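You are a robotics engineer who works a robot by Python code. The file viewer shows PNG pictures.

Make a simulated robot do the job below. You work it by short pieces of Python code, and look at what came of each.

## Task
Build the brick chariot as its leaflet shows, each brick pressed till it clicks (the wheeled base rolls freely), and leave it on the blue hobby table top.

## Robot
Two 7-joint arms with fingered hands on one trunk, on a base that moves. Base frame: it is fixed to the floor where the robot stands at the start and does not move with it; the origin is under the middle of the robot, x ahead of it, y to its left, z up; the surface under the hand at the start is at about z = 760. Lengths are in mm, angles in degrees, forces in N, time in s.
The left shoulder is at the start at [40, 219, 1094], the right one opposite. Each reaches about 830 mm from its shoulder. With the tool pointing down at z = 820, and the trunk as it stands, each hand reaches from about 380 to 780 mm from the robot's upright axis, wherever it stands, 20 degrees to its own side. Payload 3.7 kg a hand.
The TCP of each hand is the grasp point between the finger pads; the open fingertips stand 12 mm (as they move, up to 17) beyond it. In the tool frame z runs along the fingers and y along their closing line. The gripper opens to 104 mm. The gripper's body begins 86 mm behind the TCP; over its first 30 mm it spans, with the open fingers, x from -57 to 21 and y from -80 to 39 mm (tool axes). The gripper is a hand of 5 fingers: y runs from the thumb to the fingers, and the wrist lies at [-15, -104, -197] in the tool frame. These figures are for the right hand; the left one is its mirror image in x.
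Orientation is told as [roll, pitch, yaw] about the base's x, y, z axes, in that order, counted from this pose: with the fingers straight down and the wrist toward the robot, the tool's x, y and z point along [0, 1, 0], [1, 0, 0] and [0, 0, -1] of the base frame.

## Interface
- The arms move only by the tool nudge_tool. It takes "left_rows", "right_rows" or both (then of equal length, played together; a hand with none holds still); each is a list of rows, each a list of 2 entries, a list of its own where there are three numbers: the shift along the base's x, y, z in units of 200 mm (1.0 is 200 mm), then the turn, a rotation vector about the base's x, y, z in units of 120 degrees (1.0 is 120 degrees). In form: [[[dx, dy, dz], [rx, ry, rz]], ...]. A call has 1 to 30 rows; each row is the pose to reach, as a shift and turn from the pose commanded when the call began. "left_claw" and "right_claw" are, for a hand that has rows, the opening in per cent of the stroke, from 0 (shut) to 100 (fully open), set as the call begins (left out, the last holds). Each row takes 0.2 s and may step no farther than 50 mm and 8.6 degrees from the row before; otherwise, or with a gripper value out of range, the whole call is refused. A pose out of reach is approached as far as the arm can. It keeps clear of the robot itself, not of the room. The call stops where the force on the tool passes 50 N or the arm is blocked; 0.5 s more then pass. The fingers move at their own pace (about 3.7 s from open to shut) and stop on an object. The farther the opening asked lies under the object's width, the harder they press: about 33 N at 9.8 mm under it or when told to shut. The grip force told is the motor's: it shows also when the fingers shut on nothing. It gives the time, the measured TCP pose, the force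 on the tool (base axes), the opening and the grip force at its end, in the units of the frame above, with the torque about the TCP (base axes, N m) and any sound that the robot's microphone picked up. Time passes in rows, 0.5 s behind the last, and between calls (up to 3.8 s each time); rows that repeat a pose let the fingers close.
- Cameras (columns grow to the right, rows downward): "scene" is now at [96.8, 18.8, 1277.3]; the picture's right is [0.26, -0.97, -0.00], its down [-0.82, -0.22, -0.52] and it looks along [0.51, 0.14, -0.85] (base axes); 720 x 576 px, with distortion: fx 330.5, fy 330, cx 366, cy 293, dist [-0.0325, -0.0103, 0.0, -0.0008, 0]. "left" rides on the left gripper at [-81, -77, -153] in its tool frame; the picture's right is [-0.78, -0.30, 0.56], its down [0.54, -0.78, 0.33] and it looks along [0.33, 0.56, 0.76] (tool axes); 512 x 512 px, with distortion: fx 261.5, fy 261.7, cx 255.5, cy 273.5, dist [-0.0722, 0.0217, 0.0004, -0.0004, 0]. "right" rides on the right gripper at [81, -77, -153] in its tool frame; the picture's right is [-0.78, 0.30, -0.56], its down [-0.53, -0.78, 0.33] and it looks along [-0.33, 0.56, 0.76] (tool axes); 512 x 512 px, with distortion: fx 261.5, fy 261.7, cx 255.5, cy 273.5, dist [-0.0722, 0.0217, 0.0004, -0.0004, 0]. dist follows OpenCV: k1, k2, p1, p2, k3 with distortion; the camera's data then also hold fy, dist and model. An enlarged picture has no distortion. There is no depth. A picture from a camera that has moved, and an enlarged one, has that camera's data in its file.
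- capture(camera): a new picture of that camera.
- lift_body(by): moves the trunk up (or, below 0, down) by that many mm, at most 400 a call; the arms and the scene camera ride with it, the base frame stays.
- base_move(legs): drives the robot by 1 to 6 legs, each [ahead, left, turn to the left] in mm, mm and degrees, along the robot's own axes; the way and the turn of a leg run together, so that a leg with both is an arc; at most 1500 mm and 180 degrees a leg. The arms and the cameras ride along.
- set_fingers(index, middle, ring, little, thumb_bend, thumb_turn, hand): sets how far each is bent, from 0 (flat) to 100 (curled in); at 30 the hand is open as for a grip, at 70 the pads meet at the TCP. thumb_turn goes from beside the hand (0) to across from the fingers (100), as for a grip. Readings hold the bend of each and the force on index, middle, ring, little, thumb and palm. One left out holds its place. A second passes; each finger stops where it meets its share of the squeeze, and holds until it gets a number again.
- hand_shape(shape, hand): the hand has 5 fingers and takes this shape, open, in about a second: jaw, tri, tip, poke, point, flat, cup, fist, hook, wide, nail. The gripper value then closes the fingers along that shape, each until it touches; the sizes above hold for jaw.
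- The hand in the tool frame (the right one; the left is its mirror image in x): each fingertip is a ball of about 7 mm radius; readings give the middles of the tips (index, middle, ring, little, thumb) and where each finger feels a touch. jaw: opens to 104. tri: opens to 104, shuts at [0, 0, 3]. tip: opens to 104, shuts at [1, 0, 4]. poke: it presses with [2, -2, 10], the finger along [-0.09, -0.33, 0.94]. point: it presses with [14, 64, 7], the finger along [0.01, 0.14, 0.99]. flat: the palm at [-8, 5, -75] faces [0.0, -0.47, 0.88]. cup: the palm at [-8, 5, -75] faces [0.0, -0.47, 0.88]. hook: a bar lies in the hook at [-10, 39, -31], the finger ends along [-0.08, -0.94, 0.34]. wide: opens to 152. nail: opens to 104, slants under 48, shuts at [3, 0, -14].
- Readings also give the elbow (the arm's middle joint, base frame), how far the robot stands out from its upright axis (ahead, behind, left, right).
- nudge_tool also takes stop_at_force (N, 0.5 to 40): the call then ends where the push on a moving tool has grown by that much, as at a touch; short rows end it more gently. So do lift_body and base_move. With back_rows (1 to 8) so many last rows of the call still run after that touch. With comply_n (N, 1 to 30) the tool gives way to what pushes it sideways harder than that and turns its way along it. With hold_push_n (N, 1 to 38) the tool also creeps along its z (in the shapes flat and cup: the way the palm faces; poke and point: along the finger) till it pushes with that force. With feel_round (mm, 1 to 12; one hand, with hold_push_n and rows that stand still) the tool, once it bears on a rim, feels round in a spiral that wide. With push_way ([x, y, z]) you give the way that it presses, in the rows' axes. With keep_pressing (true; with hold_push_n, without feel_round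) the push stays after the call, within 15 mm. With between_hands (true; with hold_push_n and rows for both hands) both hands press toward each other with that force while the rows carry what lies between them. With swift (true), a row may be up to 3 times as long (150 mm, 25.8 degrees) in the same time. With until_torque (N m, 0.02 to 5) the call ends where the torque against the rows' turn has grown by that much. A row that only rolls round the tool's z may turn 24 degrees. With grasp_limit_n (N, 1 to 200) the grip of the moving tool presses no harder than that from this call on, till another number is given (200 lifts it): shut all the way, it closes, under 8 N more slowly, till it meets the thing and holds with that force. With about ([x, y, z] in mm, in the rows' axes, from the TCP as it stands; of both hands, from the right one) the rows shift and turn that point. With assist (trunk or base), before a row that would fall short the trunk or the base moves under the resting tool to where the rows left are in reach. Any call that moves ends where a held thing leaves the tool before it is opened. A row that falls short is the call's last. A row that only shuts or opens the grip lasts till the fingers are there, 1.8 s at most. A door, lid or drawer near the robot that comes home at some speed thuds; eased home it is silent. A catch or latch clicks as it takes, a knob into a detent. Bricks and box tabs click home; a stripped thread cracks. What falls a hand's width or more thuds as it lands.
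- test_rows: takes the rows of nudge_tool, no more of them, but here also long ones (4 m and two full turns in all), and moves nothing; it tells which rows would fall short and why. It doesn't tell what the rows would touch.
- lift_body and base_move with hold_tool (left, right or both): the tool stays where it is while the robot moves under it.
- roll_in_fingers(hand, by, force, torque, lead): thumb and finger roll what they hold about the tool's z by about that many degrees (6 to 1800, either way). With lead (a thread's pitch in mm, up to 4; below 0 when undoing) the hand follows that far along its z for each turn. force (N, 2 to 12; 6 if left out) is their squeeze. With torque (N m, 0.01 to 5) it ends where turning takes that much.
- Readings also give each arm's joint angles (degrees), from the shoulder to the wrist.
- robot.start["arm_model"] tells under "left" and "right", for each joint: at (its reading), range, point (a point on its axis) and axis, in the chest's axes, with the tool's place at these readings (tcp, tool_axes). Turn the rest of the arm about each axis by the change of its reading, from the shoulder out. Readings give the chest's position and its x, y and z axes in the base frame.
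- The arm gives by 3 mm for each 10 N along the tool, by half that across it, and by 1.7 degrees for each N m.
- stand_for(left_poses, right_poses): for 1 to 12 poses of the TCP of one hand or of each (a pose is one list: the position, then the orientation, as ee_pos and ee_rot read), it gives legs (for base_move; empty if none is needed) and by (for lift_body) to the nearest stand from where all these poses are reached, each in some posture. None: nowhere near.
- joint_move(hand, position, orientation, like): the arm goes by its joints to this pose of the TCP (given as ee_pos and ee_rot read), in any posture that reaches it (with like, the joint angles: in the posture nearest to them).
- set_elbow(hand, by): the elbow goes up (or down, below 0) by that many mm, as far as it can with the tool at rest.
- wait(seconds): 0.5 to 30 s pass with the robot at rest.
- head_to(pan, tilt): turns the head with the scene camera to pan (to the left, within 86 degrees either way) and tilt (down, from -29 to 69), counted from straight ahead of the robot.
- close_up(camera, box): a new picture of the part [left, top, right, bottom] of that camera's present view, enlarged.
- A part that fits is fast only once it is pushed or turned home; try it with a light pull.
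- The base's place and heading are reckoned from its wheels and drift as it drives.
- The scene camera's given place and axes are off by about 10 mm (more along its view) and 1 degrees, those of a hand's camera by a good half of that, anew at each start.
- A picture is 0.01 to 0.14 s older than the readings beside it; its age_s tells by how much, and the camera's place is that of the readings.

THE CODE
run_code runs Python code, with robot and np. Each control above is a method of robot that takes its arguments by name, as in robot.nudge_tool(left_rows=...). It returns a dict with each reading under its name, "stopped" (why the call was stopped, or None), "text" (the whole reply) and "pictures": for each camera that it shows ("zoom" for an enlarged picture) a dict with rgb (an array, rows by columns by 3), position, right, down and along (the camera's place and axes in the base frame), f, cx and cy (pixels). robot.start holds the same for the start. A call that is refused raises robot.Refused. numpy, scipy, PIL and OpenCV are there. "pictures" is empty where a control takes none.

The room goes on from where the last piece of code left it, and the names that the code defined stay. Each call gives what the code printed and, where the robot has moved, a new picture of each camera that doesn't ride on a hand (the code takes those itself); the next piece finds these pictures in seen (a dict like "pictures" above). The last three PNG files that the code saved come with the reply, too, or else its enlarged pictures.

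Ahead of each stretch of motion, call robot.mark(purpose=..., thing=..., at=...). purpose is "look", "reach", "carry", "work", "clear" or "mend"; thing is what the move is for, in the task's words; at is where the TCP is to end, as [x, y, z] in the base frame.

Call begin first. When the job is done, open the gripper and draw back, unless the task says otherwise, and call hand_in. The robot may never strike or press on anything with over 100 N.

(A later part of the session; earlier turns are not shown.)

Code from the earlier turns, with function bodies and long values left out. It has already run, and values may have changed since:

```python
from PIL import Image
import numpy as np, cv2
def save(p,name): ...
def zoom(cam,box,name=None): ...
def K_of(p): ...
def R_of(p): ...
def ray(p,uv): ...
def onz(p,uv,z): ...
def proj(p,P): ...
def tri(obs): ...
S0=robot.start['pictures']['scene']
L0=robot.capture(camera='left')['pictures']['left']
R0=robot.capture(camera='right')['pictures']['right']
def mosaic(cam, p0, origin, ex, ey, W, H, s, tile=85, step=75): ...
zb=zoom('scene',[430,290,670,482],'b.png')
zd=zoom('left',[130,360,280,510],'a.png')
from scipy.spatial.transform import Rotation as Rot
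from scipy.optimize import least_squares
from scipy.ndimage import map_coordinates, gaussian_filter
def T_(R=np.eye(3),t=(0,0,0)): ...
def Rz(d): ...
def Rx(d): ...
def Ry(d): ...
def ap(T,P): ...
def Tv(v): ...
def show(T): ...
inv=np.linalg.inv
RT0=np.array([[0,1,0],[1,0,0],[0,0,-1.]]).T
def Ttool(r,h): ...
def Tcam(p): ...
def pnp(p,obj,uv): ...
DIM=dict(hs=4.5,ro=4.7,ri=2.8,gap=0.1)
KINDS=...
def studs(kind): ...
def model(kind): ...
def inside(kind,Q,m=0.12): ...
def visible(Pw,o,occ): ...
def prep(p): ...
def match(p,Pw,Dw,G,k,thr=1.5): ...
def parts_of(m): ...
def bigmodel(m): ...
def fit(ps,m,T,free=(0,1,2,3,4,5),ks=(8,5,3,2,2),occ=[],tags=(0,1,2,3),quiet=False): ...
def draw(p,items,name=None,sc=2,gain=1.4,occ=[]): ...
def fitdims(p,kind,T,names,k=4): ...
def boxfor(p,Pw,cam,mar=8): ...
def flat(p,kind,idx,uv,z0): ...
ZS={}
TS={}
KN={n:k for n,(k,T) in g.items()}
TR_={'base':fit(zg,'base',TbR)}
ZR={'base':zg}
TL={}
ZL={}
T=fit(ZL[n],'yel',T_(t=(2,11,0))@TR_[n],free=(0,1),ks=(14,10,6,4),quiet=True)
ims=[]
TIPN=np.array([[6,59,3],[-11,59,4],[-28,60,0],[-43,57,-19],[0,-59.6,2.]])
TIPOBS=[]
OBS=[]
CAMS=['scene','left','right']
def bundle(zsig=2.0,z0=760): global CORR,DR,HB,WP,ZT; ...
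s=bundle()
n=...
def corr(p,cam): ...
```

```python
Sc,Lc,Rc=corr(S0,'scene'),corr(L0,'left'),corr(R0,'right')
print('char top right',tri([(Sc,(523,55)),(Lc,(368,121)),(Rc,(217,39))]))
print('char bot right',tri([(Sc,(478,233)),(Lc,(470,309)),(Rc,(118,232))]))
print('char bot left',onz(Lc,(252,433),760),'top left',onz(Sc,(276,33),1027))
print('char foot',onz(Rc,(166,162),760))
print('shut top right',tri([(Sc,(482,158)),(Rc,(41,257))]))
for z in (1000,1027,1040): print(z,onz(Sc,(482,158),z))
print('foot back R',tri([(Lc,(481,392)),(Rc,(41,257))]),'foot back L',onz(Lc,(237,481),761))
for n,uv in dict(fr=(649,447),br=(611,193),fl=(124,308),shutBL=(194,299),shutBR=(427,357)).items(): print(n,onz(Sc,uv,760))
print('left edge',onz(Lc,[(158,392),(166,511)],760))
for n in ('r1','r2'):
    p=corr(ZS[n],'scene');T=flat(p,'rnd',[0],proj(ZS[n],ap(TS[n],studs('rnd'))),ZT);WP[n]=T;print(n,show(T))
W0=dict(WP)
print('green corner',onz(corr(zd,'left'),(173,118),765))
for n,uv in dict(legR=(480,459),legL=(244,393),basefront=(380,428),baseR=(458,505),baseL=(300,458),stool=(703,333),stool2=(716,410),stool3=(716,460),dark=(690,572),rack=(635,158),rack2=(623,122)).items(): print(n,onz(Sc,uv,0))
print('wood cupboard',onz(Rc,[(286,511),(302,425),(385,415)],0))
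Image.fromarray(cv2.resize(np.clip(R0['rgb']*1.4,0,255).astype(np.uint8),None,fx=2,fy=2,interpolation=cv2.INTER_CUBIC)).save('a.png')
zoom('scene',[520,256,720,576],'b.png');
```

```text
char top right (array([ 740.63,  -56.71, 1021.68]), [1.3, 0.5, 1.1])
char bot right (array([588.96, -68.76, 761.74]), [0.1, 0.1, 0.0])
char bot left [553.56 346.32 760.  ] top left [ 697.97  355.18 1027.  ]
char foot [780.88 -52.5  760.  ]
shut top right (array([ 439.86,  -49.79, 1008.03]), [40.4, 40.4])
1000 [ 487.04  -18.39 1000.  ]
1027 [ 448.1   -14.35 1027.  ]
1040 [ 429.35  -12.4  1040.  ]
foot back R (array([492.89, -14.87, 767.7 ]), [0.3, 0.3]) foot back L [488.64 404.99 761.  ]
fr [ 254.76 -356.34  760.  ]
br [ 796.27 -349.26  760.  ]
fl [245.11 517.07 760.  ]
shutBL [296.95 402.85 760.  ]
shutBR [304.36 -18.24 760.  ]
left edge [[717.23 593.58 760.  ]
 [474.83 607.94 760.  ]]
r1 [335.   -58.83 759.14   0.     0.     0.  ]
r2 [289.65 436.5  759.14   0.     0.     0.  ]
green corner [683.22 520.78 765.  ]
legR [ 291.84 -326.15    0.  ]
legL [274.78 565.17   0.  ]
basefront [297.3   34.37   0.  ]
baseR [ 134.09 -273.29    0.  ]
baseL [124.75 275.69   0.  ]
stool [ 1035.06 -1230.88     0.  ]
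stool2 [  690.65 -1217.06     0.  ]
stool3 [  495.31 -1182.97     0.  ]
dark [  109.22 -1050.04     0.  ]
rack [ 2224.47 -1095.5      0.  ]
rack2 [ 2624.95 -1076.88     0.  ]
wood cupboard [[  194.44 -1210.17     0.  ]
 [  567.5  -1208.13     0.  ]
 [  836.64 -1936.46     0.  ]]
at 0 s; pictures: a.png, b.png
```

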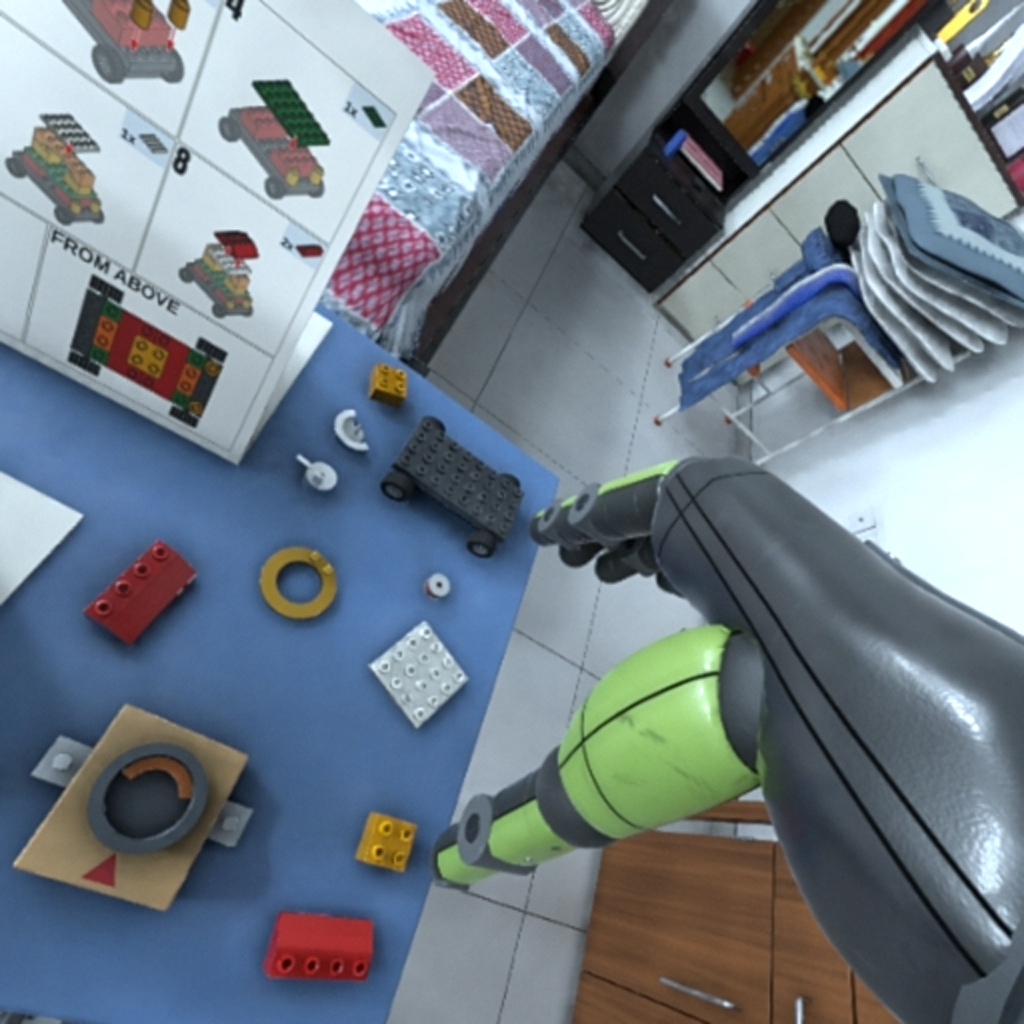

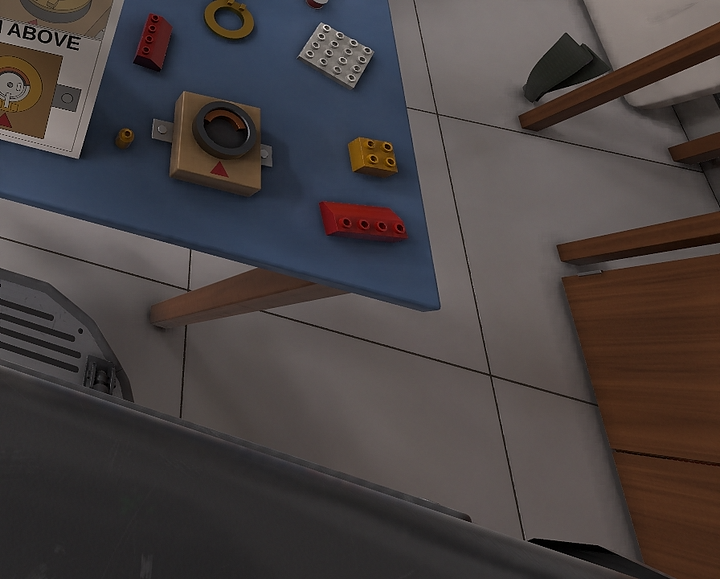

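```python
from scipy.spatial.transform import Slerp
ST=dict(robot.start);STAND=0
def upd(r):
    for k,v in r.items():
        if k!='pictures': ST[k]=v
    return r
def cur(h): return Ttool(ST,h)
def pose(p,yaw=0,roll=0,pitch=0): return T_(Rz(yaw)@Ry(pitch)@Rx(roll)@RT0,p)
def p6(T): return [float(v) for v in np.r_[T[:3,3],Rot.from_matrix(T[:3,:3]@RT0.T).as_euler('xyz',degrees=True)]]
def row(T0,T): return [((T[:3,3]-T0[:3,3])/200).tolist(),(np.degrees(Rot.from_matrix(T[:3,:3]@T0[:3,:3].T).as_rotvec())/120).tolist()]
def lerp(A,B,t):
    return T_((Rot.from_rotvec(Rot.from_matrix(B[:3,:3]@A[:3,:3].T).as_rotvec()*t)).as_matrix()@A[:3,:3],A[:3,3]*(1-t)+B[:3,3]*t)
def dist(A,B): return max(np.linalg.norm(A[:3,3]-B[:3,3]),np.degrees(Rot.from_matrix(A[:3,:3]@B[:3,:3].T).magnitude())*5.8)
def path(T0,wps,v=42,v0=12,v1=10,acc=14,rad=40):
    W=[T0]+list(wps);D=[T0];prev=T0
    for i in range(1,len(W)):
        if i<len(W)-1:
            d0,d1=dist(W[i-1],W[i]),dist(W[i],W[i+1]);r=min(rad,d0*.5,d1*.5)
            A,B=lerp(W[i],W[i-1],r/d0),lerp(W[i],W[i+1],r/d1)
            D+=[lerp(prev,A,t) for t in np.linspace(0,1,12)[1:]]
            D+=[lerp(lerp(A,W[i],t),lerp(W[i],B,t),t) for t in np.linspace(0,1,12)[1:]];prev=B
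        else: D+=[lerp(prev,W[i],t) for t in np.linspace(0,1,12)[1:]]
    s=np.r_[0,np.cumsum([dist(a,b)+1e-9 for a,b in zip(D,D[1:])])];L=s[-1]
    for n in range(1,200):
        st=np.minimum(v,np.minimum(v0+acc*np.arange(n),v1+acc*np.arange(n)[::-1]))
        if st.sum()>=L: break
    out=[]
    for x in np.cumsum(st)/st.sum()*L:
        i=min(max(np.searchsorted(s,x),1),len(s)-1);out.append(lerp(D[i-1],D[i],(x-s[i-1])/(s[i]-s[i-1])))
    return out
def brief(r,h):
    print('t',r.get('time'),'stopped',r.get('stopped'),'pos',r[h+'_ee_pos'],r[h+'_ee_rot'],'F',r[h+'_force'],'w',r[h+'_grip_width'],'gf',r[h+'_gripper_force'],'elbow',r[h+'_elbow'])
    ex={k:v for k,v in r.items() if k not in robot.start}
    if ex: print('   ',ex)
def go(h,wps,claw=None,hold=0,pk={},**kw):
    T0=cur(h);P=path(T0,wps,**pk) if wps else [];rows=[row(T0,T) for T in P];rows+=[rows[-1] if rows else row(T0,T0)]*hold
    a={h+'_rows':rows}
    if claw is not None: a[h+'_claw']=float(claw/1.04)
    r=upd(robot.nudge_tool(**a,**kw));brief(r,h);return r
def test(h,wps,pk={}):
    T0=cur(h);P=path(T0,wps,**pk);r=robot.test_rows(**{h+'_rows':[row(T0,T) for T in P]});print(len(P),'rows:',r['text'][:600]);return r
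AM=robot.start['arm_model']
def chest(): return T_(np.array(ST['chest axes']).T,ST['chest position'])
def fk(h,q,C=None):
    m=AM[h];T=np.eye(4) if C is None else C.copy();pts=[]
    for i in range(7):
        p=np.array(m['point'][i]);a=np.array(m['axis'][i]);pts.append(ap(T,p))
        R=Rot.from_rotvec(a/np.linalg.norm(a)*np.radians(q[i]-m['at'][i])).as_matrix();T=T@T_(R,p-R@p)
    return T@T_(np.array(m['tool_axes']).T,m['tcp']),np.array(pts)
def ik(h,T,q0,C):
    lo,hi=np.array(AM[h]['range']).T
    def res(q):
        F,_=fk(h,q,C);return np.r_[F[:3,3]-T[:3,3],np.degrees(Rot.from_matrix(F[:3,:3]@T[:3,:3].T).as_rotvec())*4,(q-q0)*0.02]
    s=least_squares(res,np.clip(q0,lo+.01,hi-.01),bounds=(lo,hi),max_nfev=30);return s.x,np.linalg.norm(s.fun[:6])
def quad(a,b,c,d):
    u,v=np.meshgrid(np.linspace(0,1,70),np.linspace(0,1,60));u=u[...,None];v=v[...,None]
    return ((np.array(a)*(1-u)+np.array(b)*u)*(1-v)+(np.array(d)*(1-u)+np.array(c)*u)*v).reshape(-1,3)
LEAF0=np.vstack([quad((297,403,760),(304,-18,760),(456,-15,1022),(449,405,1022)),quad((553,346,760),(589,-69,760),(741,-57,1022),(705,359,1022))]);LEAF=LEAF0.copy()
def segd(a,b):
    t=np.clip((LEAF-a)@(b-a)/((b-a)@(b-a)+1e-9),0,1);return np.linalg.norm(LEAF-a-t[:,None]*(b-a),axis=1).min()
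def handclear(h,T,yo=(-68,74)):
    Q=ap(inv(T),LEAF)*([-1,1,1] if h=='left' else [1,1,1])
    def box(lo,hi): return np.linalg.norm(np.maximum(0,np.maximum(np.array(lo)-Q,Q-np.array(hi))),axis=1).min()
    m=np.array([-1,1,1] if h=='left' else [1,1,1])
    return dict(fing=box((-52,0,-86),(16,yo[1],16)),thumb=box((-15,yo[0],-86),(20,0,16)),body=min(box((-58,-80,-129),(24,39,-70)),segd(ap(T,m*[-15,-40,-115]),ap(T,m*[-15,-104,-197]))-45),cam=np.linalg.norm(Q-[81,-77,-153],axis=1).min()-30)
def clear(h,wps,C=None,q=None,T0=None,pk={},yo=(-68,74)):
    C=chest() if C is None else C;q=np.array(ST[h+'_joint angles'],float) if q is None else q;mn={}
    for T in path(fk(h,q,C)[0] if T0 is None else T0,wps,**pk):
        q,e=ik(h,T,q,C);_,p=fk(h,q,C);d=handclear(h,T,yo);d.update(upper=segd(p[1],p[3])-70,fore=segd(p[3],p[5])-52,ik=-e)
        for k in d: mn[k]=min(mn.get(k,1e9),d[k])
    print({k:round(v) for k,v in mn.items()},'q',q.round(),'elbow',p[3].round(),'wrist',p[5].round());return q
def chestat(x,y,hd,z): return T_(Rz(hd),(x,y,z))
for y in (150,250,330):
    print(y,end=' ');clear('left',[pose((570,440,1080),-50),pose((570,412,900),-72),pose((570,412,782),-72)],C=chestat(2,y,0,1153))
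for st in ((0,-400,-25),(0,-450,-25),(-20,-430,-35)):
    print(st,end=' ');clear('left',[pose((640,-269,1080),-80),pose((688,-269,900),-91),pose((688,-269,814),-91)],C=chestat(*st,1153))
```

```text
150 {'fing': 0, 'thumb': 60, 'body': 30, 'cam': 31, 'upper': 98, 'fore': 65, 'ik': 0} q [ 49.  32. -36.  55.  81. -77. -70.] elbow [259. 530. 988.] wrist [552. 516. 979.]
250 {'fing': 0, 'thumb': 60, 'body': 30, 'cam': 31, 'upper': 151, 'fore': 86, 'ik': 0} q [ 49.  26. -42.  62.  76. -72. -57.] elbow [270. 597. 975.] wrist [552. 516. 979.]
330 {'fing': 0, 'thumb': 60, 'body': 30, 'cam': 31, 'upper': 192, 'fore': 94, 'ik': 0} q [ 51.  19. -47.  63.  72. -68. -49.] elbow [286. 639. 973.] wrist [552. 516. 979.]
(0, -400, -25) {'fing': 205, 'thumb': 138, 'body': 65, 'cam': 126, 'upper': 35, 'fore': 53, 'ik': 0} q [ 59.  38. -31.  32.  83. -84. -86.] elbow [ 413. -143. 1037.] wrist [ 705. -165. 1011.]
(0, -450, -25) {'fing': 205, 'thumb': 138, 'body': 65, 'cam': 126, 'upper': 63, 'fore': 58, 'ik': 0} q [ 61.  41. -31.  26.  83. -87. -94.] elbow [ 414. -180. 1048.] wrist [ 705. -165. 1011.]
(-20, -430, -35) {'fing': 205, 'thumb': 138, 'body': 65, 'cam': 126, 'upper': 56, 'fore': 58, 'ik': 0} q [ 49.  52. -23.  34.  88. -86. -90.] elbow [ 413. -163. 1038.] wrist [ 705. -165. 1011.]
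at 0 s; pictures: none, as the robot has not moved
```

```python
robot.mark(purpose='reach',thing='red 2x4 brick',at=[570,412,782])
r=upd(robot.lift_body(by=70));brief(r,'left');brief(r,'right')
S1=corr(robot.capture(camera='scene')['pictures']['scene'],'scene')
r=upd(robot.base_move(legs=[[0,190,0]]));print(r['text']);STAND=1
L1=robot.capture(camera='left')['pictures']['left'];save(L1,'a.png')
R1=robot.capture(camera='right')['pictures']['right'];save(R1,'b.png');save(S1,'c.png')
```

```text
t 1.5 stopped None pos [598.0, 106.7, 1131.5] [0.0, 0.2, 0.1] F [0.2, -0.1, -1.2] w 103.6 gf 0.0 elbow [344.8, 304.9, 1151.2]
t 1.5 stopped None pos [438.0, -224.9, 1100.8] [0.1, 0.1, 0.0] F [0.5, -0.1, -0.3] w 103.7 gf 0.0 elbow [244.2, -457.6, 1125.4]
time: 3.6
left_ee_pos: [597.5, 295.4, 1131.7]
left_ee_rot: [0.0, 0.2, -0.2]
left_force: [0.8, 0.7, -0.8]
left_moment: [-0.03, -0.03, -0.01]
left_grip_width: 103.6
left_gripper_force: 0.0
left_shape: jaw
left_bend: [30.0, 30.0, 30.0, 30.0, 30.0, 97.0]
left_finger forces: [0.0, 0.1, 0.0, 0.0, 0.0, 0.0]
left_fingertips: [[-5.7, 57.3, 2.6], [10.5, 58.6, 4.1], [28.4, 60.0, -0.5], [42.7, 56.6, -19.4], [-0.3, -59.3, 1.7]]
left_joint angles: [84.9, 18.5, -48.2, 81.6, 45.7, -103.9, 42.4]
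left_elbow: [345.6, 492.1, 1151.9]
right_ee_pos: [438.2, -35.3, 1102.1]
right_ee_rot: [0.1, 0.2, -0.2]
right_force: [-0.3, 0.3, -0.6]
right_moment: [0.0, -0.02, 0.01]
right_grip_width: 103.7
right_gripper_force: 0.1
right_shape: jaw
right_bend: [30.0, 30.0, 30.0, 30.0, 30.0, 97.0]
right_finger forces: [0.0, 0.0, 0.0, 0.1, 0.1, 0.0]
right_fingertips: [[6.5, 58.2, 3.6], [-11.4, 60.1, 4.1], [-28.1, 59.0, -0.2], [-42.4, 56.8, -18.0], [0.0, -59.1, 1.4]]
right_joint angles: [74.4, 50.8, -40.4, 124.3, -113.8, 109.5, -124.7]
right_elbow: [249.5, -266.2, 1121.7]
trunk travel left (down, up): [-403.0, 69.0]
robot x, y, heading: [2.3, 193.7, -0.2]
stands out: [673.0, 341.0, 384.0, 533.0]
chest position: [5.5, 190.0, 1165.9]
chest axes: [[1.0, -0.0039, -0.0027], [0.0039, 1.0, -0.0003], [0.0027, 0.0003, 1.0]]
head pan, tilt: [15.0, 58.3]
at 4 s; pictures: scene, a.png, b.png, c.png
```

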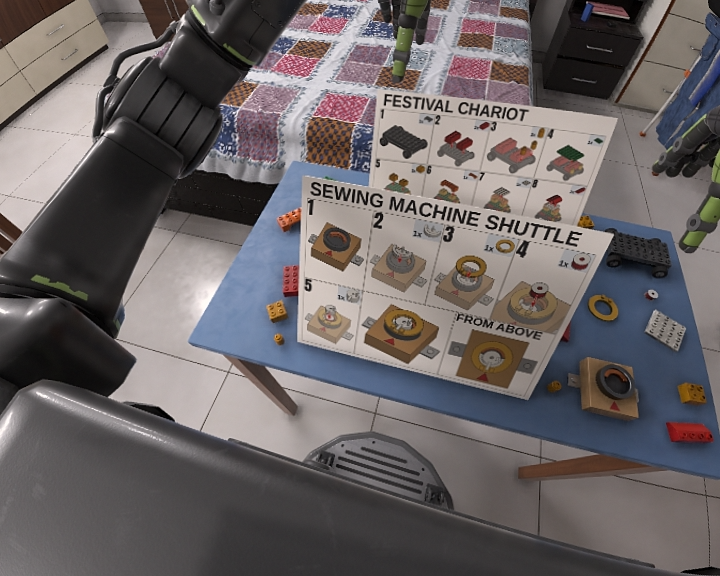

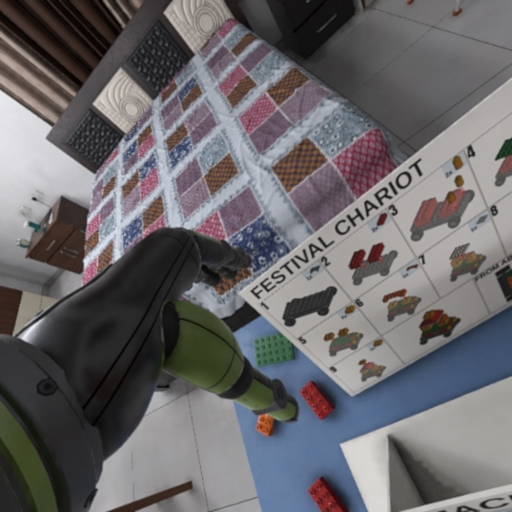

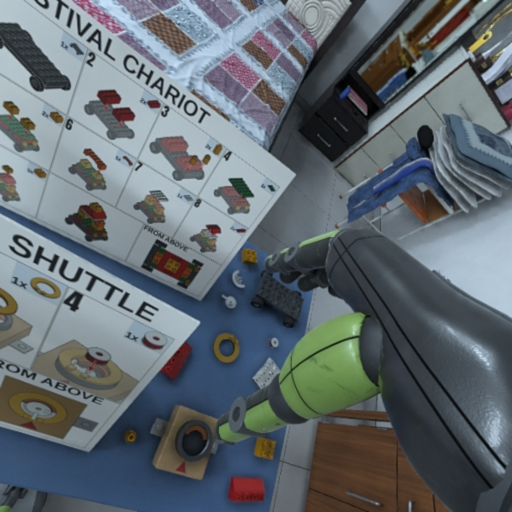

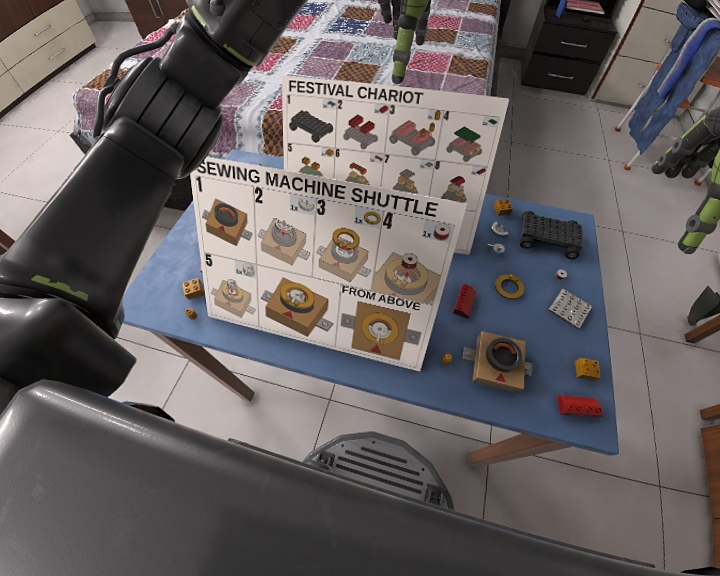

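```python
def cap(cam): return corr(robot.capture(camera=cam)['pictures'][cam],cam)
def zon(cam,Pw,p=None,mar=8):
    p=p or cap(cam);return corr(zoom(cam,boxfor(p,Pw,cam,mar)),cam)
def search(z,m,T,R=14,st=1.5,yaws=(0,),occ=[]):
    P,D,G=bigmodel(m);vis=visible(ap(T,P),np.array(z['position']),[(k,T@Tl) for k,Tl in parts_of(m)]+occ);P=P[vis&(G<3)]
    im=prep(z);gm=np.sqrt(sum(np.gradient(im[...,c],axis=a)**2 for c in range(3) for a in(0,1)));gm=gaussian_filter(np.minimum(gm,8),1.5);best=(-1,None)
    for yw in yaws:
        for dx in np.arange(-R,R+.1,st):
            for dy in np.arange(-R,R+.1,st):
                Tn=T@T_(Rz(yw),(dx,dy,0));u=proj(z,ap(Tn,P));s=map_coordinates(gm,[u[:,1],u[:,0]],order=1).mean()
                if s>best[0]: best=(s,Tn)
    return best[1]
IMS=[]
def locate(cam,n,T,m=None,R=12,yaws=(0,),add=True,occ=[]):
    m=m or KN[n];z=zon(cam,ap(T,bigmodel(m)[0]))
    if R: T=search(z,m,T,R=R,yaws=yaws,occ=occ,st=1.5 if R>6 else 0.75)
    T=fit(z,m,T,free=(0,1,2,5),ks=(8,5,3),tags=(0,1,2),quiet=True,occ=occ);print(cam,n,end=' ');T=fit(z,m,T,ks=(3,2,2),tags=(0,1,2),occ=occ)
    if add: OBS.append((cam,STAND,n,z['_raw'],inv(Tcam(z))@T))
    IMS.append(cv2.resize(draw(z,[(m,T)],sc=1.25,gain=1.2,occ=occ),(640,640)) if cam!='scene' else cv2.resize(draw(z,[(m,T)],sc=1.1,gain=1.2,occ=occ),(796,640)));locate.z=z
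    return T
def flush(name='a.png'):
    Image.fromarray(np.hstack(IMS)).save(name);IMS.clear()
L1c=corr(L1,'left');S2=cap('scene')
print('green',onz(L1c,[(256,341),(287,334),(294,358),(256,367)],765))
print('redB',onz(L1c,[(308,489),(320,478)],778),onz(S2,[(283,266),(283,296)],778))
print('shut TL',tri([(S2,(302,176)),(S1,(191,157))]),'TR',tri([(S2,(614,234)),(S1,(467,203)),(corr(R1,'right'),(199,322))]))
print('char TL',tri([(S2,(376,88)),(L1c,(239,292))]))
z=corr(zoom('left',[310,310,410,410]),'left');im=np.asarray(z['rgb']);M=cv2.getRotationMatrix2D((256,256),-32,1.6);M[:,2]+=150
Image.fromarray(cv2.warpAffine(im,M,(812,812),flags=cv2.INTER_CUBIC)).save('b.png')
zgn=corr(zoom('left',[232,308,317,393],'a.png'),'left');zrb=corr(zoom('left',[285,427,370,512],'c.png'),'left')
```

```text
green [[739.03 502.13 765.  ]
 [717.14 422.06 765.  ]
 [663.17 427.54 765.  ]
 [683.96 523.19 765.  ]]
redB [[443.77 488.46 778.  ]
 [453.9  459.19 778.  ]] [[442.91 491.94 778.  ]
 [375.4  462.98 778.  ]]
shut TL (array([ 455.54,  411.36, 1014.21]), [1.7, 1.7]) TR (array([ 452.24,  -14.45, 1025.75]), [0.4, 0.5, 0.3])
char TL (array([ 707.95,  364.47, 1022.52]), [2.1, 2.1])
at 4 s; pictures: b.png, a.png, c.png
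```

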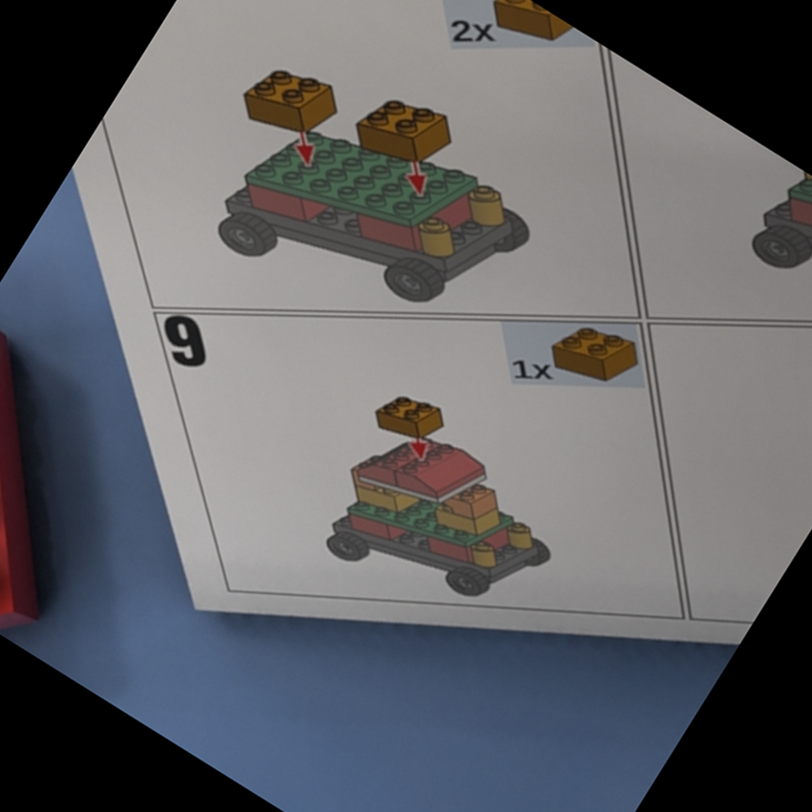

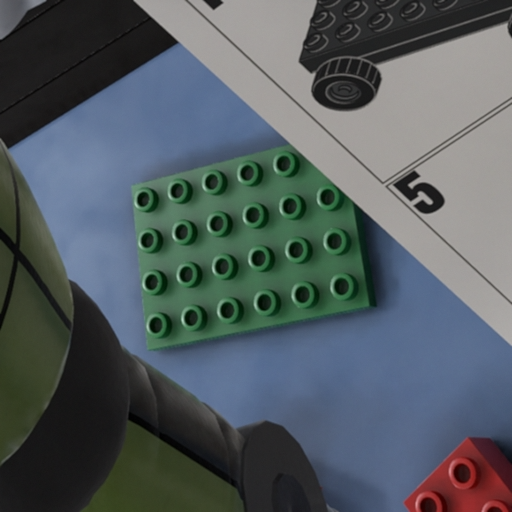

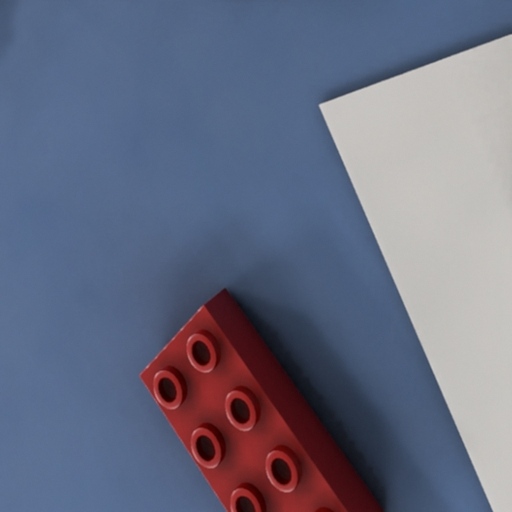

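```python
Tg=locate('left','green',flat(zgn,'green',[0,23],[(343,286),(145,199)],ZT),R=0)
Trb=locate('left','redB',flat(zrb,'red',[2,7],[(282,469),(168,387)],ZT),R=0)
Tra=locate('left','redA',WP['redA'])
flush()
for n in ('base','y2','sl2'): locate('right',n,WP[n])
for n in ('y3','white','sl2'): locate('scene',n,WP[n])
IMS.clear()
s=bundle();print(show(DR[1]))
for n in WP: print(n,show(WP[n]))
print('base front',tri([(Sc,(375,428)),(S1,(372,432))]),'wheel mount',tri([(Sc,(438,497)),(S1,(435,496))]),tri([(Sc,(299,459)),(S1,(303,460))]),tri([(Sc,(459,510)),(S1,(454,509))]))
zb1=corr(zoom('scene',[290,400,480,552],'b.png'),'scene');zb2=corr(zoom('right',[0,427,85,512],'c.png'),'right')
```

```text
left green fit [702.92 467.29 759.89   0.13   0.13 -13.86] n 893 med 0.18
left redB fit [418.76 463.27 760.97  -0.46   0.94  22.24] n 267 med 0.31
left redA fit [571.05 412.94 759.79  -0.51   0.39  18.07] n 406 med 0.26
right base fit [ 687.84 -237.45  781.1     0.1     0.11   -0.95] n 1182 med 0.16
right y2 fit [ 383.31 -304.05  763.43   -0.03   -0.15    4.41] n 229 med 0.16
right sl2 fit [ 313.16 -291.17  759.76   -0.17    0.16  100.05] n 295 med 0.22
scene y3 fit [343.75 464.04 758.76   0.46  -0.54  39.51] n 237 med 0.25
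scene white fit [ 510.78 -280.71  759.14    0.14    0.13  -25.4 ] n 650 med 0.18
scene sl2 fit [ 314.88 -288.18  760.61   -0.05   -0.22  100.  ] n 304 med 0.20
scene [-2.7   0.68 10.25 -0.68 -0.74 -0.73] +- [1.83 1.48 1.32 0.08 0.13 0.19]
left [-3.3  -3.06 -5.1  -0.03  0.06 -0.25] +- [0.62 0.76 1.16 0.17 0.12 0.16]
right [-2.16 -5.07  8.98  0.11 -0.31  0.72] +- [0.57 0.69 1.25 0.15 0.09 0.17]
table 759.7380432308921 0.9266499649208203 base h 21.87951099972766 rms 0.5858684908637349
[-0.11  0.06  0.    0.    0.   -0.05]
arch [589.93 516.64 759.74   0.     0.    48.12]
base [ 688.01 -237.16  781.62    0.      0.     -0.98]
green [704.34 467.61 759.74   0.     0.   -13.99]
redA [571.84 413.2  759.74   0.     0.    17.88]
redB [419.79 464.46 759.74   0.     0.    22.11]
sl1 [465.7  -75.41 759.74   0.     0.    -6.46]
sl2 [ 313.83 -290.32  759.74    0.      0.     99.98]
white [ 509.6  -281.61  759.74    0.      0.    -25.45]
y1 [ 749.38 -130.36  759.74    0.      0.     24.02]
y2 [ 383.7  -306.    759.74    0.      0.      4.33]
y3 [342.78 463.89 759.74   0.     0.    39.29]
base front (array([198.81,  39.59, 627.31]), [2.9, 2.9]) wheel mount (array([ 149.41, -257.07, -285.72]), [1.2, 1.2]) (array([120.59, 260.26,  87.23]), [1.1, 1.1]) (array([ 120.48, -275.06,   15.26]), [0.1, 0.1])
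at 4 s; pictures: a.png, b.png, c.png
```

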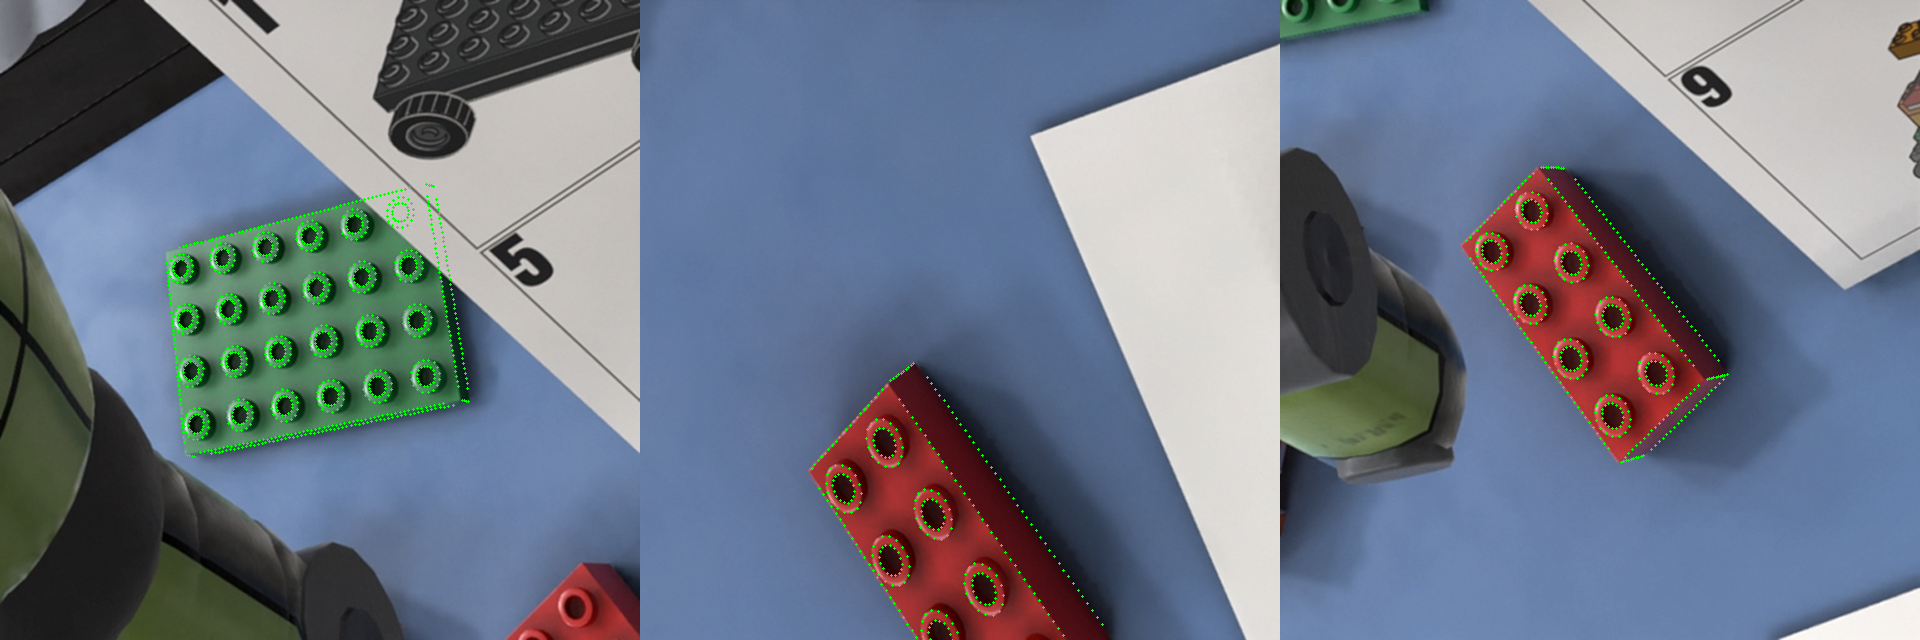

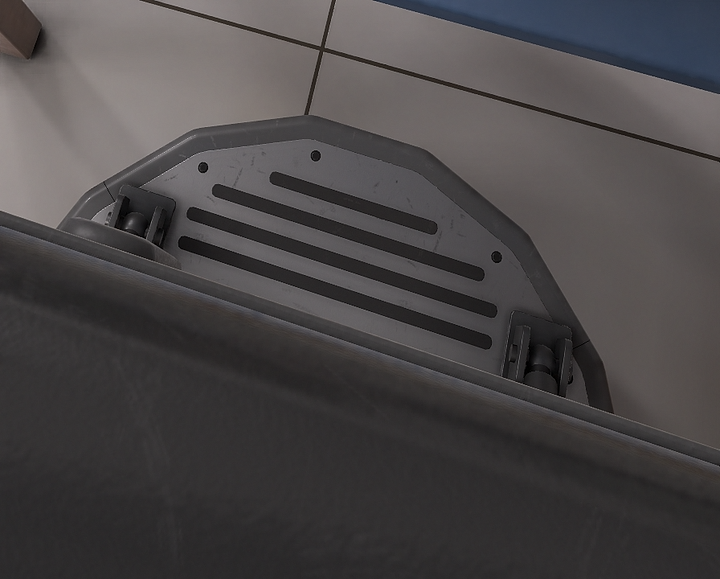

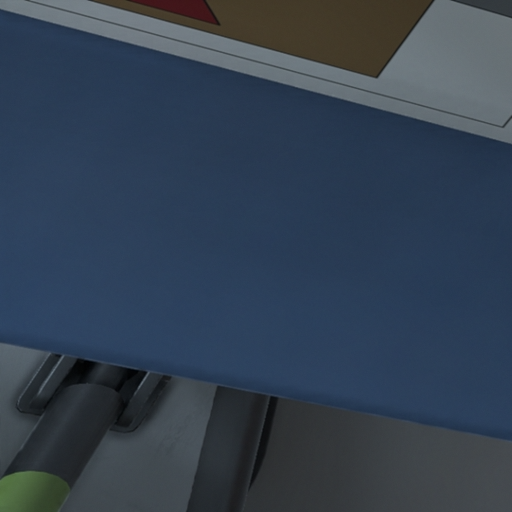

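```python
rim=[(57,227),(85,192),(193,128),(311,114),(430,153),(530,236),(601,360),(613,412)]
for z in (50,150,250,350):
    P=onz(zb1,rim,z)[:,:2]-np.array(ST['robot x, y, heading'][:2]);print(z,P.round().tolist());print('    ',(onz(zb2,[(277,398),(250,490),(125,425),(25,405)],z)[:,:2]-np.array(ST['robot x, y, heading'][:2])).round().tolist(),(onz(zb1,[(572,327),(512,312)],z)[:,:2]-np.array(ST['robot x, y, heading'][:2])).round().tolist())
zl=corr(zoom('scene',[490,420,610,516],'a.png'),'scene')
print(onz(corr(zb,'scene'),[(118,490),(119,458),(150,501)],0))
for n,yw in (('redA',-72),('redB',-68),('green',-14),('arch',48),('y3',39),('y3',-51)):
    p=WP[n][:3,3]
    for st in ((0,190,0),(0,330,0),(0,330,-20)):
        print(n,yw,st,end=' ');clear('left',[pose(p+[0,0,140],yw),pose(p+[0,0,22],yw)],C=chestat(*st,1163),T0=pose(p+[0,0,320],yw),yo=(-45,50))
```

```text
50 [[117.0, 262.0], [153.0, 247.0], [237.0, 163.0], [281.0, 53.0], [279.0, -71.0], [233.0, -179.0], [151.0, -258.0], [115.0, -274.0]]
     [[65.0, -251.0], [28.0, -264.0], [43.0, -192.0], [43.0, -146.0]] [[170.0, -229.0], [166.0, -173.0]]
150 [[116.0, 243.0], [149.0, 229.0], [226.0, 152.0], [267.0, 50.0], [265.0, -64.0], [223.0, -163.0], [147.0, -237.0], [113.0, -252.0]]
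     [[90.0, -243.0], [57.0, -254.0], [70.0, -188.0], [70.0, -146.0]] [[164.0, -210.0], [161.0, -158.0]]
250 [[114.0, 224.0], [145.0, 211.0], [216.0, 141.0], [253.0, 47.0], [251.0, -57.0], [213.0, -148.0], [143.0, -215.0], [112.0, -229.0]]
     [[115.0, -234.0], [85.0, -244.0], [97.0, -185.0], [97.0, -146.0]] [[159.0, -190.0], [156.0, -143.0]]
350 [[113.0, 205.0], [141.0, 194.0], [205.0, 130.0], [239.0, 45.0], [237.0, -50.0], [203.0, -132.0], [139.0, -194.0], [111.0, -206.0]]
     [[141.0, -225.0], [114.0, -234.0], [125.0, -181.0], [124.0, -146.0]] [[154.0, -171.0], [151.0, -128.0]]
[[ 271.77 -299.2     0.  ]
 [ 307.99 -296.25    0.  ]
 [ 270.52 -338.25    0.  ]]
redA -72 (0, 190, 0) {'fing': 13, 'thumb': 61, 'body': 31, 'cam': 33, 'upper': 136, 'fore': 74, 'ik': 0} q [ 49.  29. -37.  55.  78. -75. -67.] elbow [263. 551. 989.] wrist [554. 517. 979.]
redA -72 (0, 330, 0) {'fing': 13, 'thumb': 61, 'body': 31, 'cam': 33, 'upper': 181, 'fore': 93, 'ik': 0} q [ 49.  16. -41.  60.  67. -70. -52.] elbow [281. 624. 973.] wrist [554. 517. 979.]
redA -72 (0, 330, -20) {'fing': 13, 'thumb': 61, 'body': 31, 'cam': 33, 'upper': 188, 'fore': 100, 'ik': 0} q [ 28.  41. -24.  84.  70. -68. -41.] elbow [303. 668. 956.] wrist [554. 517. 979.]
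redB -68 (0, 190, 0) {'fing': 7, 'thumb': 53, 'body': 15, 'cam': 94, 'upper': 223, 'fore': 112, 'ik': 0} q [ 12.  37.  -5.  98.  70. -85. -56.] elbow [109. 599. 918.] wrist [395. 567. 979.]
redB -68 (0, 330, 0) {'fing': 7, 'thumb': 53, 'body': 15, 'cam': 94, 'upper': 285, 'fore': 112, 'ik': 0} q [ 24.  37. -35. 105.  63. -70. -32.] elbow [157. 733. 933.] wrist [395. 567. 979.]
redB -68 (0, 330, -20) {'fing': 7, 'thumb': 53, 'body': 15, 'cam': 94, 'upper': 223, 'fore': 112, 'ik': 0} q [-10.  30.  10. 120.  57. -82. -38.] elbow [140. 684. 890.] wrist [395. 567. 979.]
green -14 (0, 190, 0) {'fing': 89, 'thumb': 89, 'body': 81, 'cam': 36, 'upper': 77, 'fore': 39, 'ik': 0} q [ 64.  17. -41.  23.  57. -45. -21.] elbow [ 320.  488. 1041.] wrist [607. 507. 979.]
green -14 (0, 330, 0) {'fing': 89, 'thumb': 89, 'body': 81, 'cam': 36, 'upper': 133, 'fore': 85, 'ik': 0} q [ 63.   7. -51.  30.  45. -45.   3.] elbow [ 326.  574. 1031.] wrist [607. 507. 979.]
green -14 (0, 330, -20) {'fing': 89, 'thumb': 89, 'body': 81, 'cam': 36, 'upper': 183, 'fore': 113, 'ik': 0} q [ 44.  41. -42.  68.  41. -54.  23.] elbow [350. 649. 996.] wrist [607. 507. 979.]
arch 48 (0, 190, 0) {'fing': 155, 'thumb': 122, 'body': 31, 'cam': 41, 'upper': 169, 'fore': 16, 'ik': 0} q [ 49.  35. -55.  75.  20. -82.  81.] elbow [247. 580. 995.] wrist [509. 449. 979.]
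arch 48 (0, 330, 0) {'fing': 155, 'thumb': 122, 'body': 31, 'cam': 41, 'upper': 210, 'fore': 22, 'ik': 0} q [ 61.  23. -78.  72.  28. -88.  99.] elbow [ 303.  654. 1024.] wrist [509. 449. 979.]
arch 48 (0, 330, -20) {'fing': 155, 'thumb': 122, 'body': 31, 'cam': 41, 'upper': 221, 'fore': 23, 'ik': 0} q [ 69.  53. -96.  94.  41. -86. 120.] elbow [ 374.  685. 1089.] wrist [509. 449. 979.]
y3 39 (0, 190, 0) {'fing': 48, 'thumb': 17, 'body': 26, 'cam': 27, 'upper': 292, 'fore': 97, 'ik': -10} q [  64.   61. -107.  133.   21.  -92.  124.] elbow [ 189.  677. 1083.] wrist [252. 410. 979.]
y3 39 (0, 330, 0) {'fing': 48, 'thumb': 17, 'body': 26, 'cam': 27, 'upper': 229, 'fore': 97, 'ik': 0} q [  80.   24. -122.  125.   41. -100.  151.] elbow [ 327.  666. 1102.] wrist [252. 410. 979.]
y3 39 (0, 330, -20) {'fing': 48, 'thumb': 17, 'body': 26, 'cam': 27, 'upper': 172, 'fore': 91, 'ik': -33} q [  78.   42. -129.  138.   39. -104.  167.] elbow [ 403.  630. 1100.] wrist [252. 410. 979.]
y3 -51 (0, 190, 0) {'fing': 11, 'thumb': 48, 'body': 15, 'cam': 130, 'upper': 256, 'fore': 139, 'ik': 0} q [-10.  30.  12. 119.  59. -84. -42.] elbow [  9. 570. 890.] wrist [289. 555. 979.]
y3 -51 (0, 330, 0) {'fing': 11, 'thumb': 48, 'body': 15, 'cam': 130, 'upper': 320, 'fore': 139, 'ik': 0} q [ 13.  49. -41. 126.  44. -61.   2.] elbow [102. 779. 953.] wrist [289. 555. 979.]
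y3 -51 (0, 330, -20) {'fing': 11, 'thumb': 48, 'body': 15, 'cam': 130, 'upper': 309, 'fore': 139, 'ik': -34} q [ 29.  84. -78. 138.  14. -36.  55.] elbow [ 245.  809. 1120.] wrist [289. 555. 979.]
at 4 s; pictures: a.png
```

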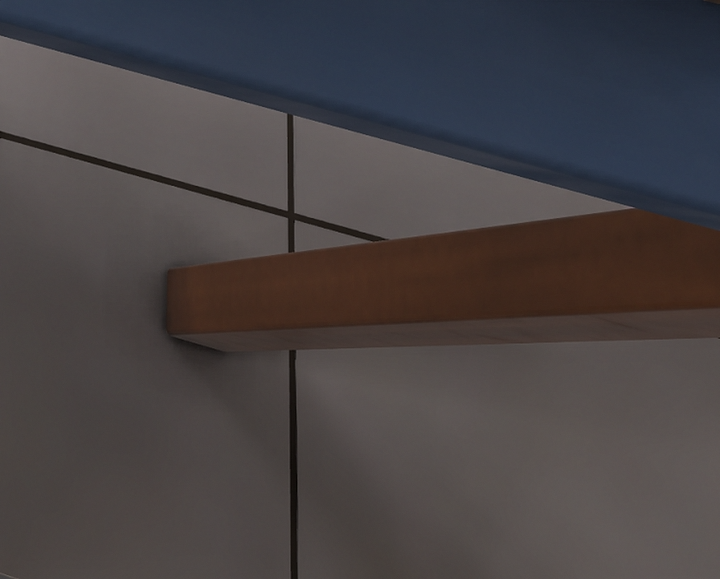

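```python
p=WP['redA'][:3,3];yw=show(WP['redA'])[5]-90
robot.mark(purpose='reach',thing='red 2x4 brick',at=(p+[0,0,22]).tolist())
r=upd(robot.hand_shape(shape='tri',hand='left'));print(r['left_fingertips'],r['left_bend'])
wp=[pose((590,460,1085),-45),pose(p+[0,35,110],yw)]
clear('left',wp);t=test('left',wp);print(t.keys())
for st in ((-20,-450,-25),(-20,-450,-35)):
    for yw_,y in ((-91,-269),(89,-205)):
        print(st,yw_,end=' ');clear('left',[pose((620,y,1080),yw_*.5),pose((688,y,900),yw_),pose((688,y,814),yw_)],C=chestat(*st,1163))
```

```text
[[-7.7, 57.6, 3.0], [9.1, 59.2, 4.1], [25.8, -6.6, -52.3], [37.3, -8.9, -55.8], [-0.3, -59.3, 1.7]] [31.0, 30.0, 93.0, 92.0, 30.0, 97.0]
{'fing': 30, 'thumb': 99, 'body': 75, 'cam': 63, 'upper': 119, 'fore': 109, 'ik': 0} q [ 54.  36. -36.  63.  83. -83. -61.] elbow [ 266.  584. 1024.] wrist [ 554.  552. 1067.]
14 rows: every row is in reach
left fingertips at the last pose, as now bent (base frame): [[582.0, 393.0, 867.0], [598.0, 397.0, 866.0], [594.0, 465.0, 922.0], [604.0, 471.0, 926.0], [553.0, 507.0, 868.0]]
dict_keys(['stopped', 'text', 'every row is in reach', 'left fingertips at the last pose, as now bent (base frame)', 'pictures'])
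(-20, -450, -25) -91 {'fing': 189, 'thumb': 138, 'body': 65, 'cam': 126, 'upper': 67, 'fore': 64, 'ik': -10} q [  69.   36.  -34.    7.   82.  -84. -103.] elbow [ 411. -215. 1086.] wrist [ 692. -167. 1014.]
(-20, -450, -25) 89 {'fing': 65, 'thumb': 141, 'body': 102, 'cam': 199, 'upper': 85, 'fore': 103, 'ik': 0} q [ 64.  37. -61.  41.  33. -98. 113.] elbow [ 400. -206. 1057.] wrist [ 671. -309. 1011.]
(-20, -450, -35) -91 {'fing': 189, 'thumb': 138, 'body': 65, 'cam': 126, 'upper': 67, 'fore': 58, 'ik': 0} q [ 53.  54. -34.  28.  96. -84. -95.] elbow [ 416. -180. 1059.] wrist [ 705. -165. 1011.]
(-20, -450, -35) 89 {'fing': 65, 'thumb': 141, 'body': 102, 'cam': 199, 'upper': 88, 'fore': 106, 'ik': 0} q [ 59.  58. -67.  57.  47. -98. 122.] elbow [ 419. -174. 1075.] wrist [ 671. -309. 1011.]
at 4 s; pictures: scene
```

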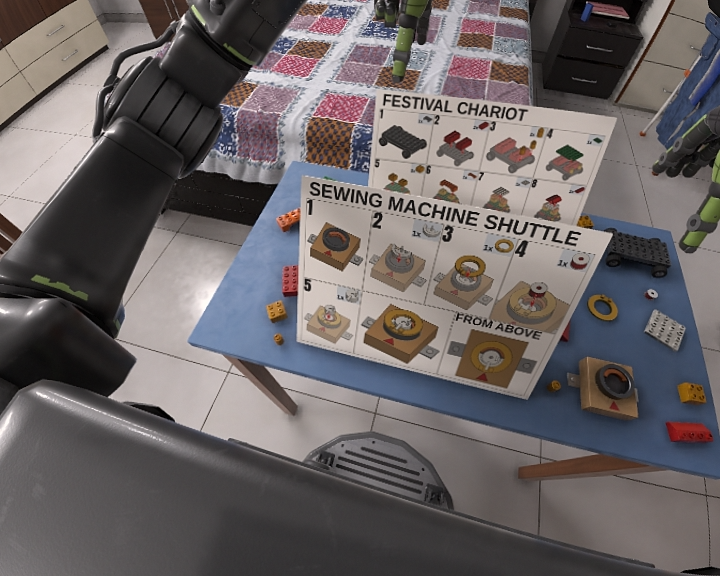

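```python
r=go('left',[pose((590,465,1085),-45),pose(p+[0,38,130],yw),pose(p+[0,16,70],yw)],claw=48)
print(r['left_fingertips'],r['left_joint angles'],r['chest position'])
Tra=locate('left','redA',WP['redA'],R=5);flush()
save(cap('left'),'b.png')
```

```text
t 8.6 stopped None pos [569.4, 430.9, 829.7] [-0.2, -0.1, -71.6] F [-0.3, -0.1, -0.5] w 47.1 gf 0.0 elbow [258.3, 575.4, 1007.2]
    {"left joints allow a turn about the tool's z of": [40.0, -200.0]}
[[-9.2, 30.9, 5.0], [8.3, 30.5, 5.0], [24.3, -8.1, -54.6], [37.4, -8.2, -61.1], [-0.3, -32.0, 3.0]] [50.3, 34.5, -36.9, 63.3, 81.7, -78.4, -61.9] [4.9, 189.9, 1165.1]
left redA fit [571.28 410.69 761.24  -0.19   0.06  17.89] n 387 med 0.27
at 9 s; pictures: scene, a.png, b.png
```

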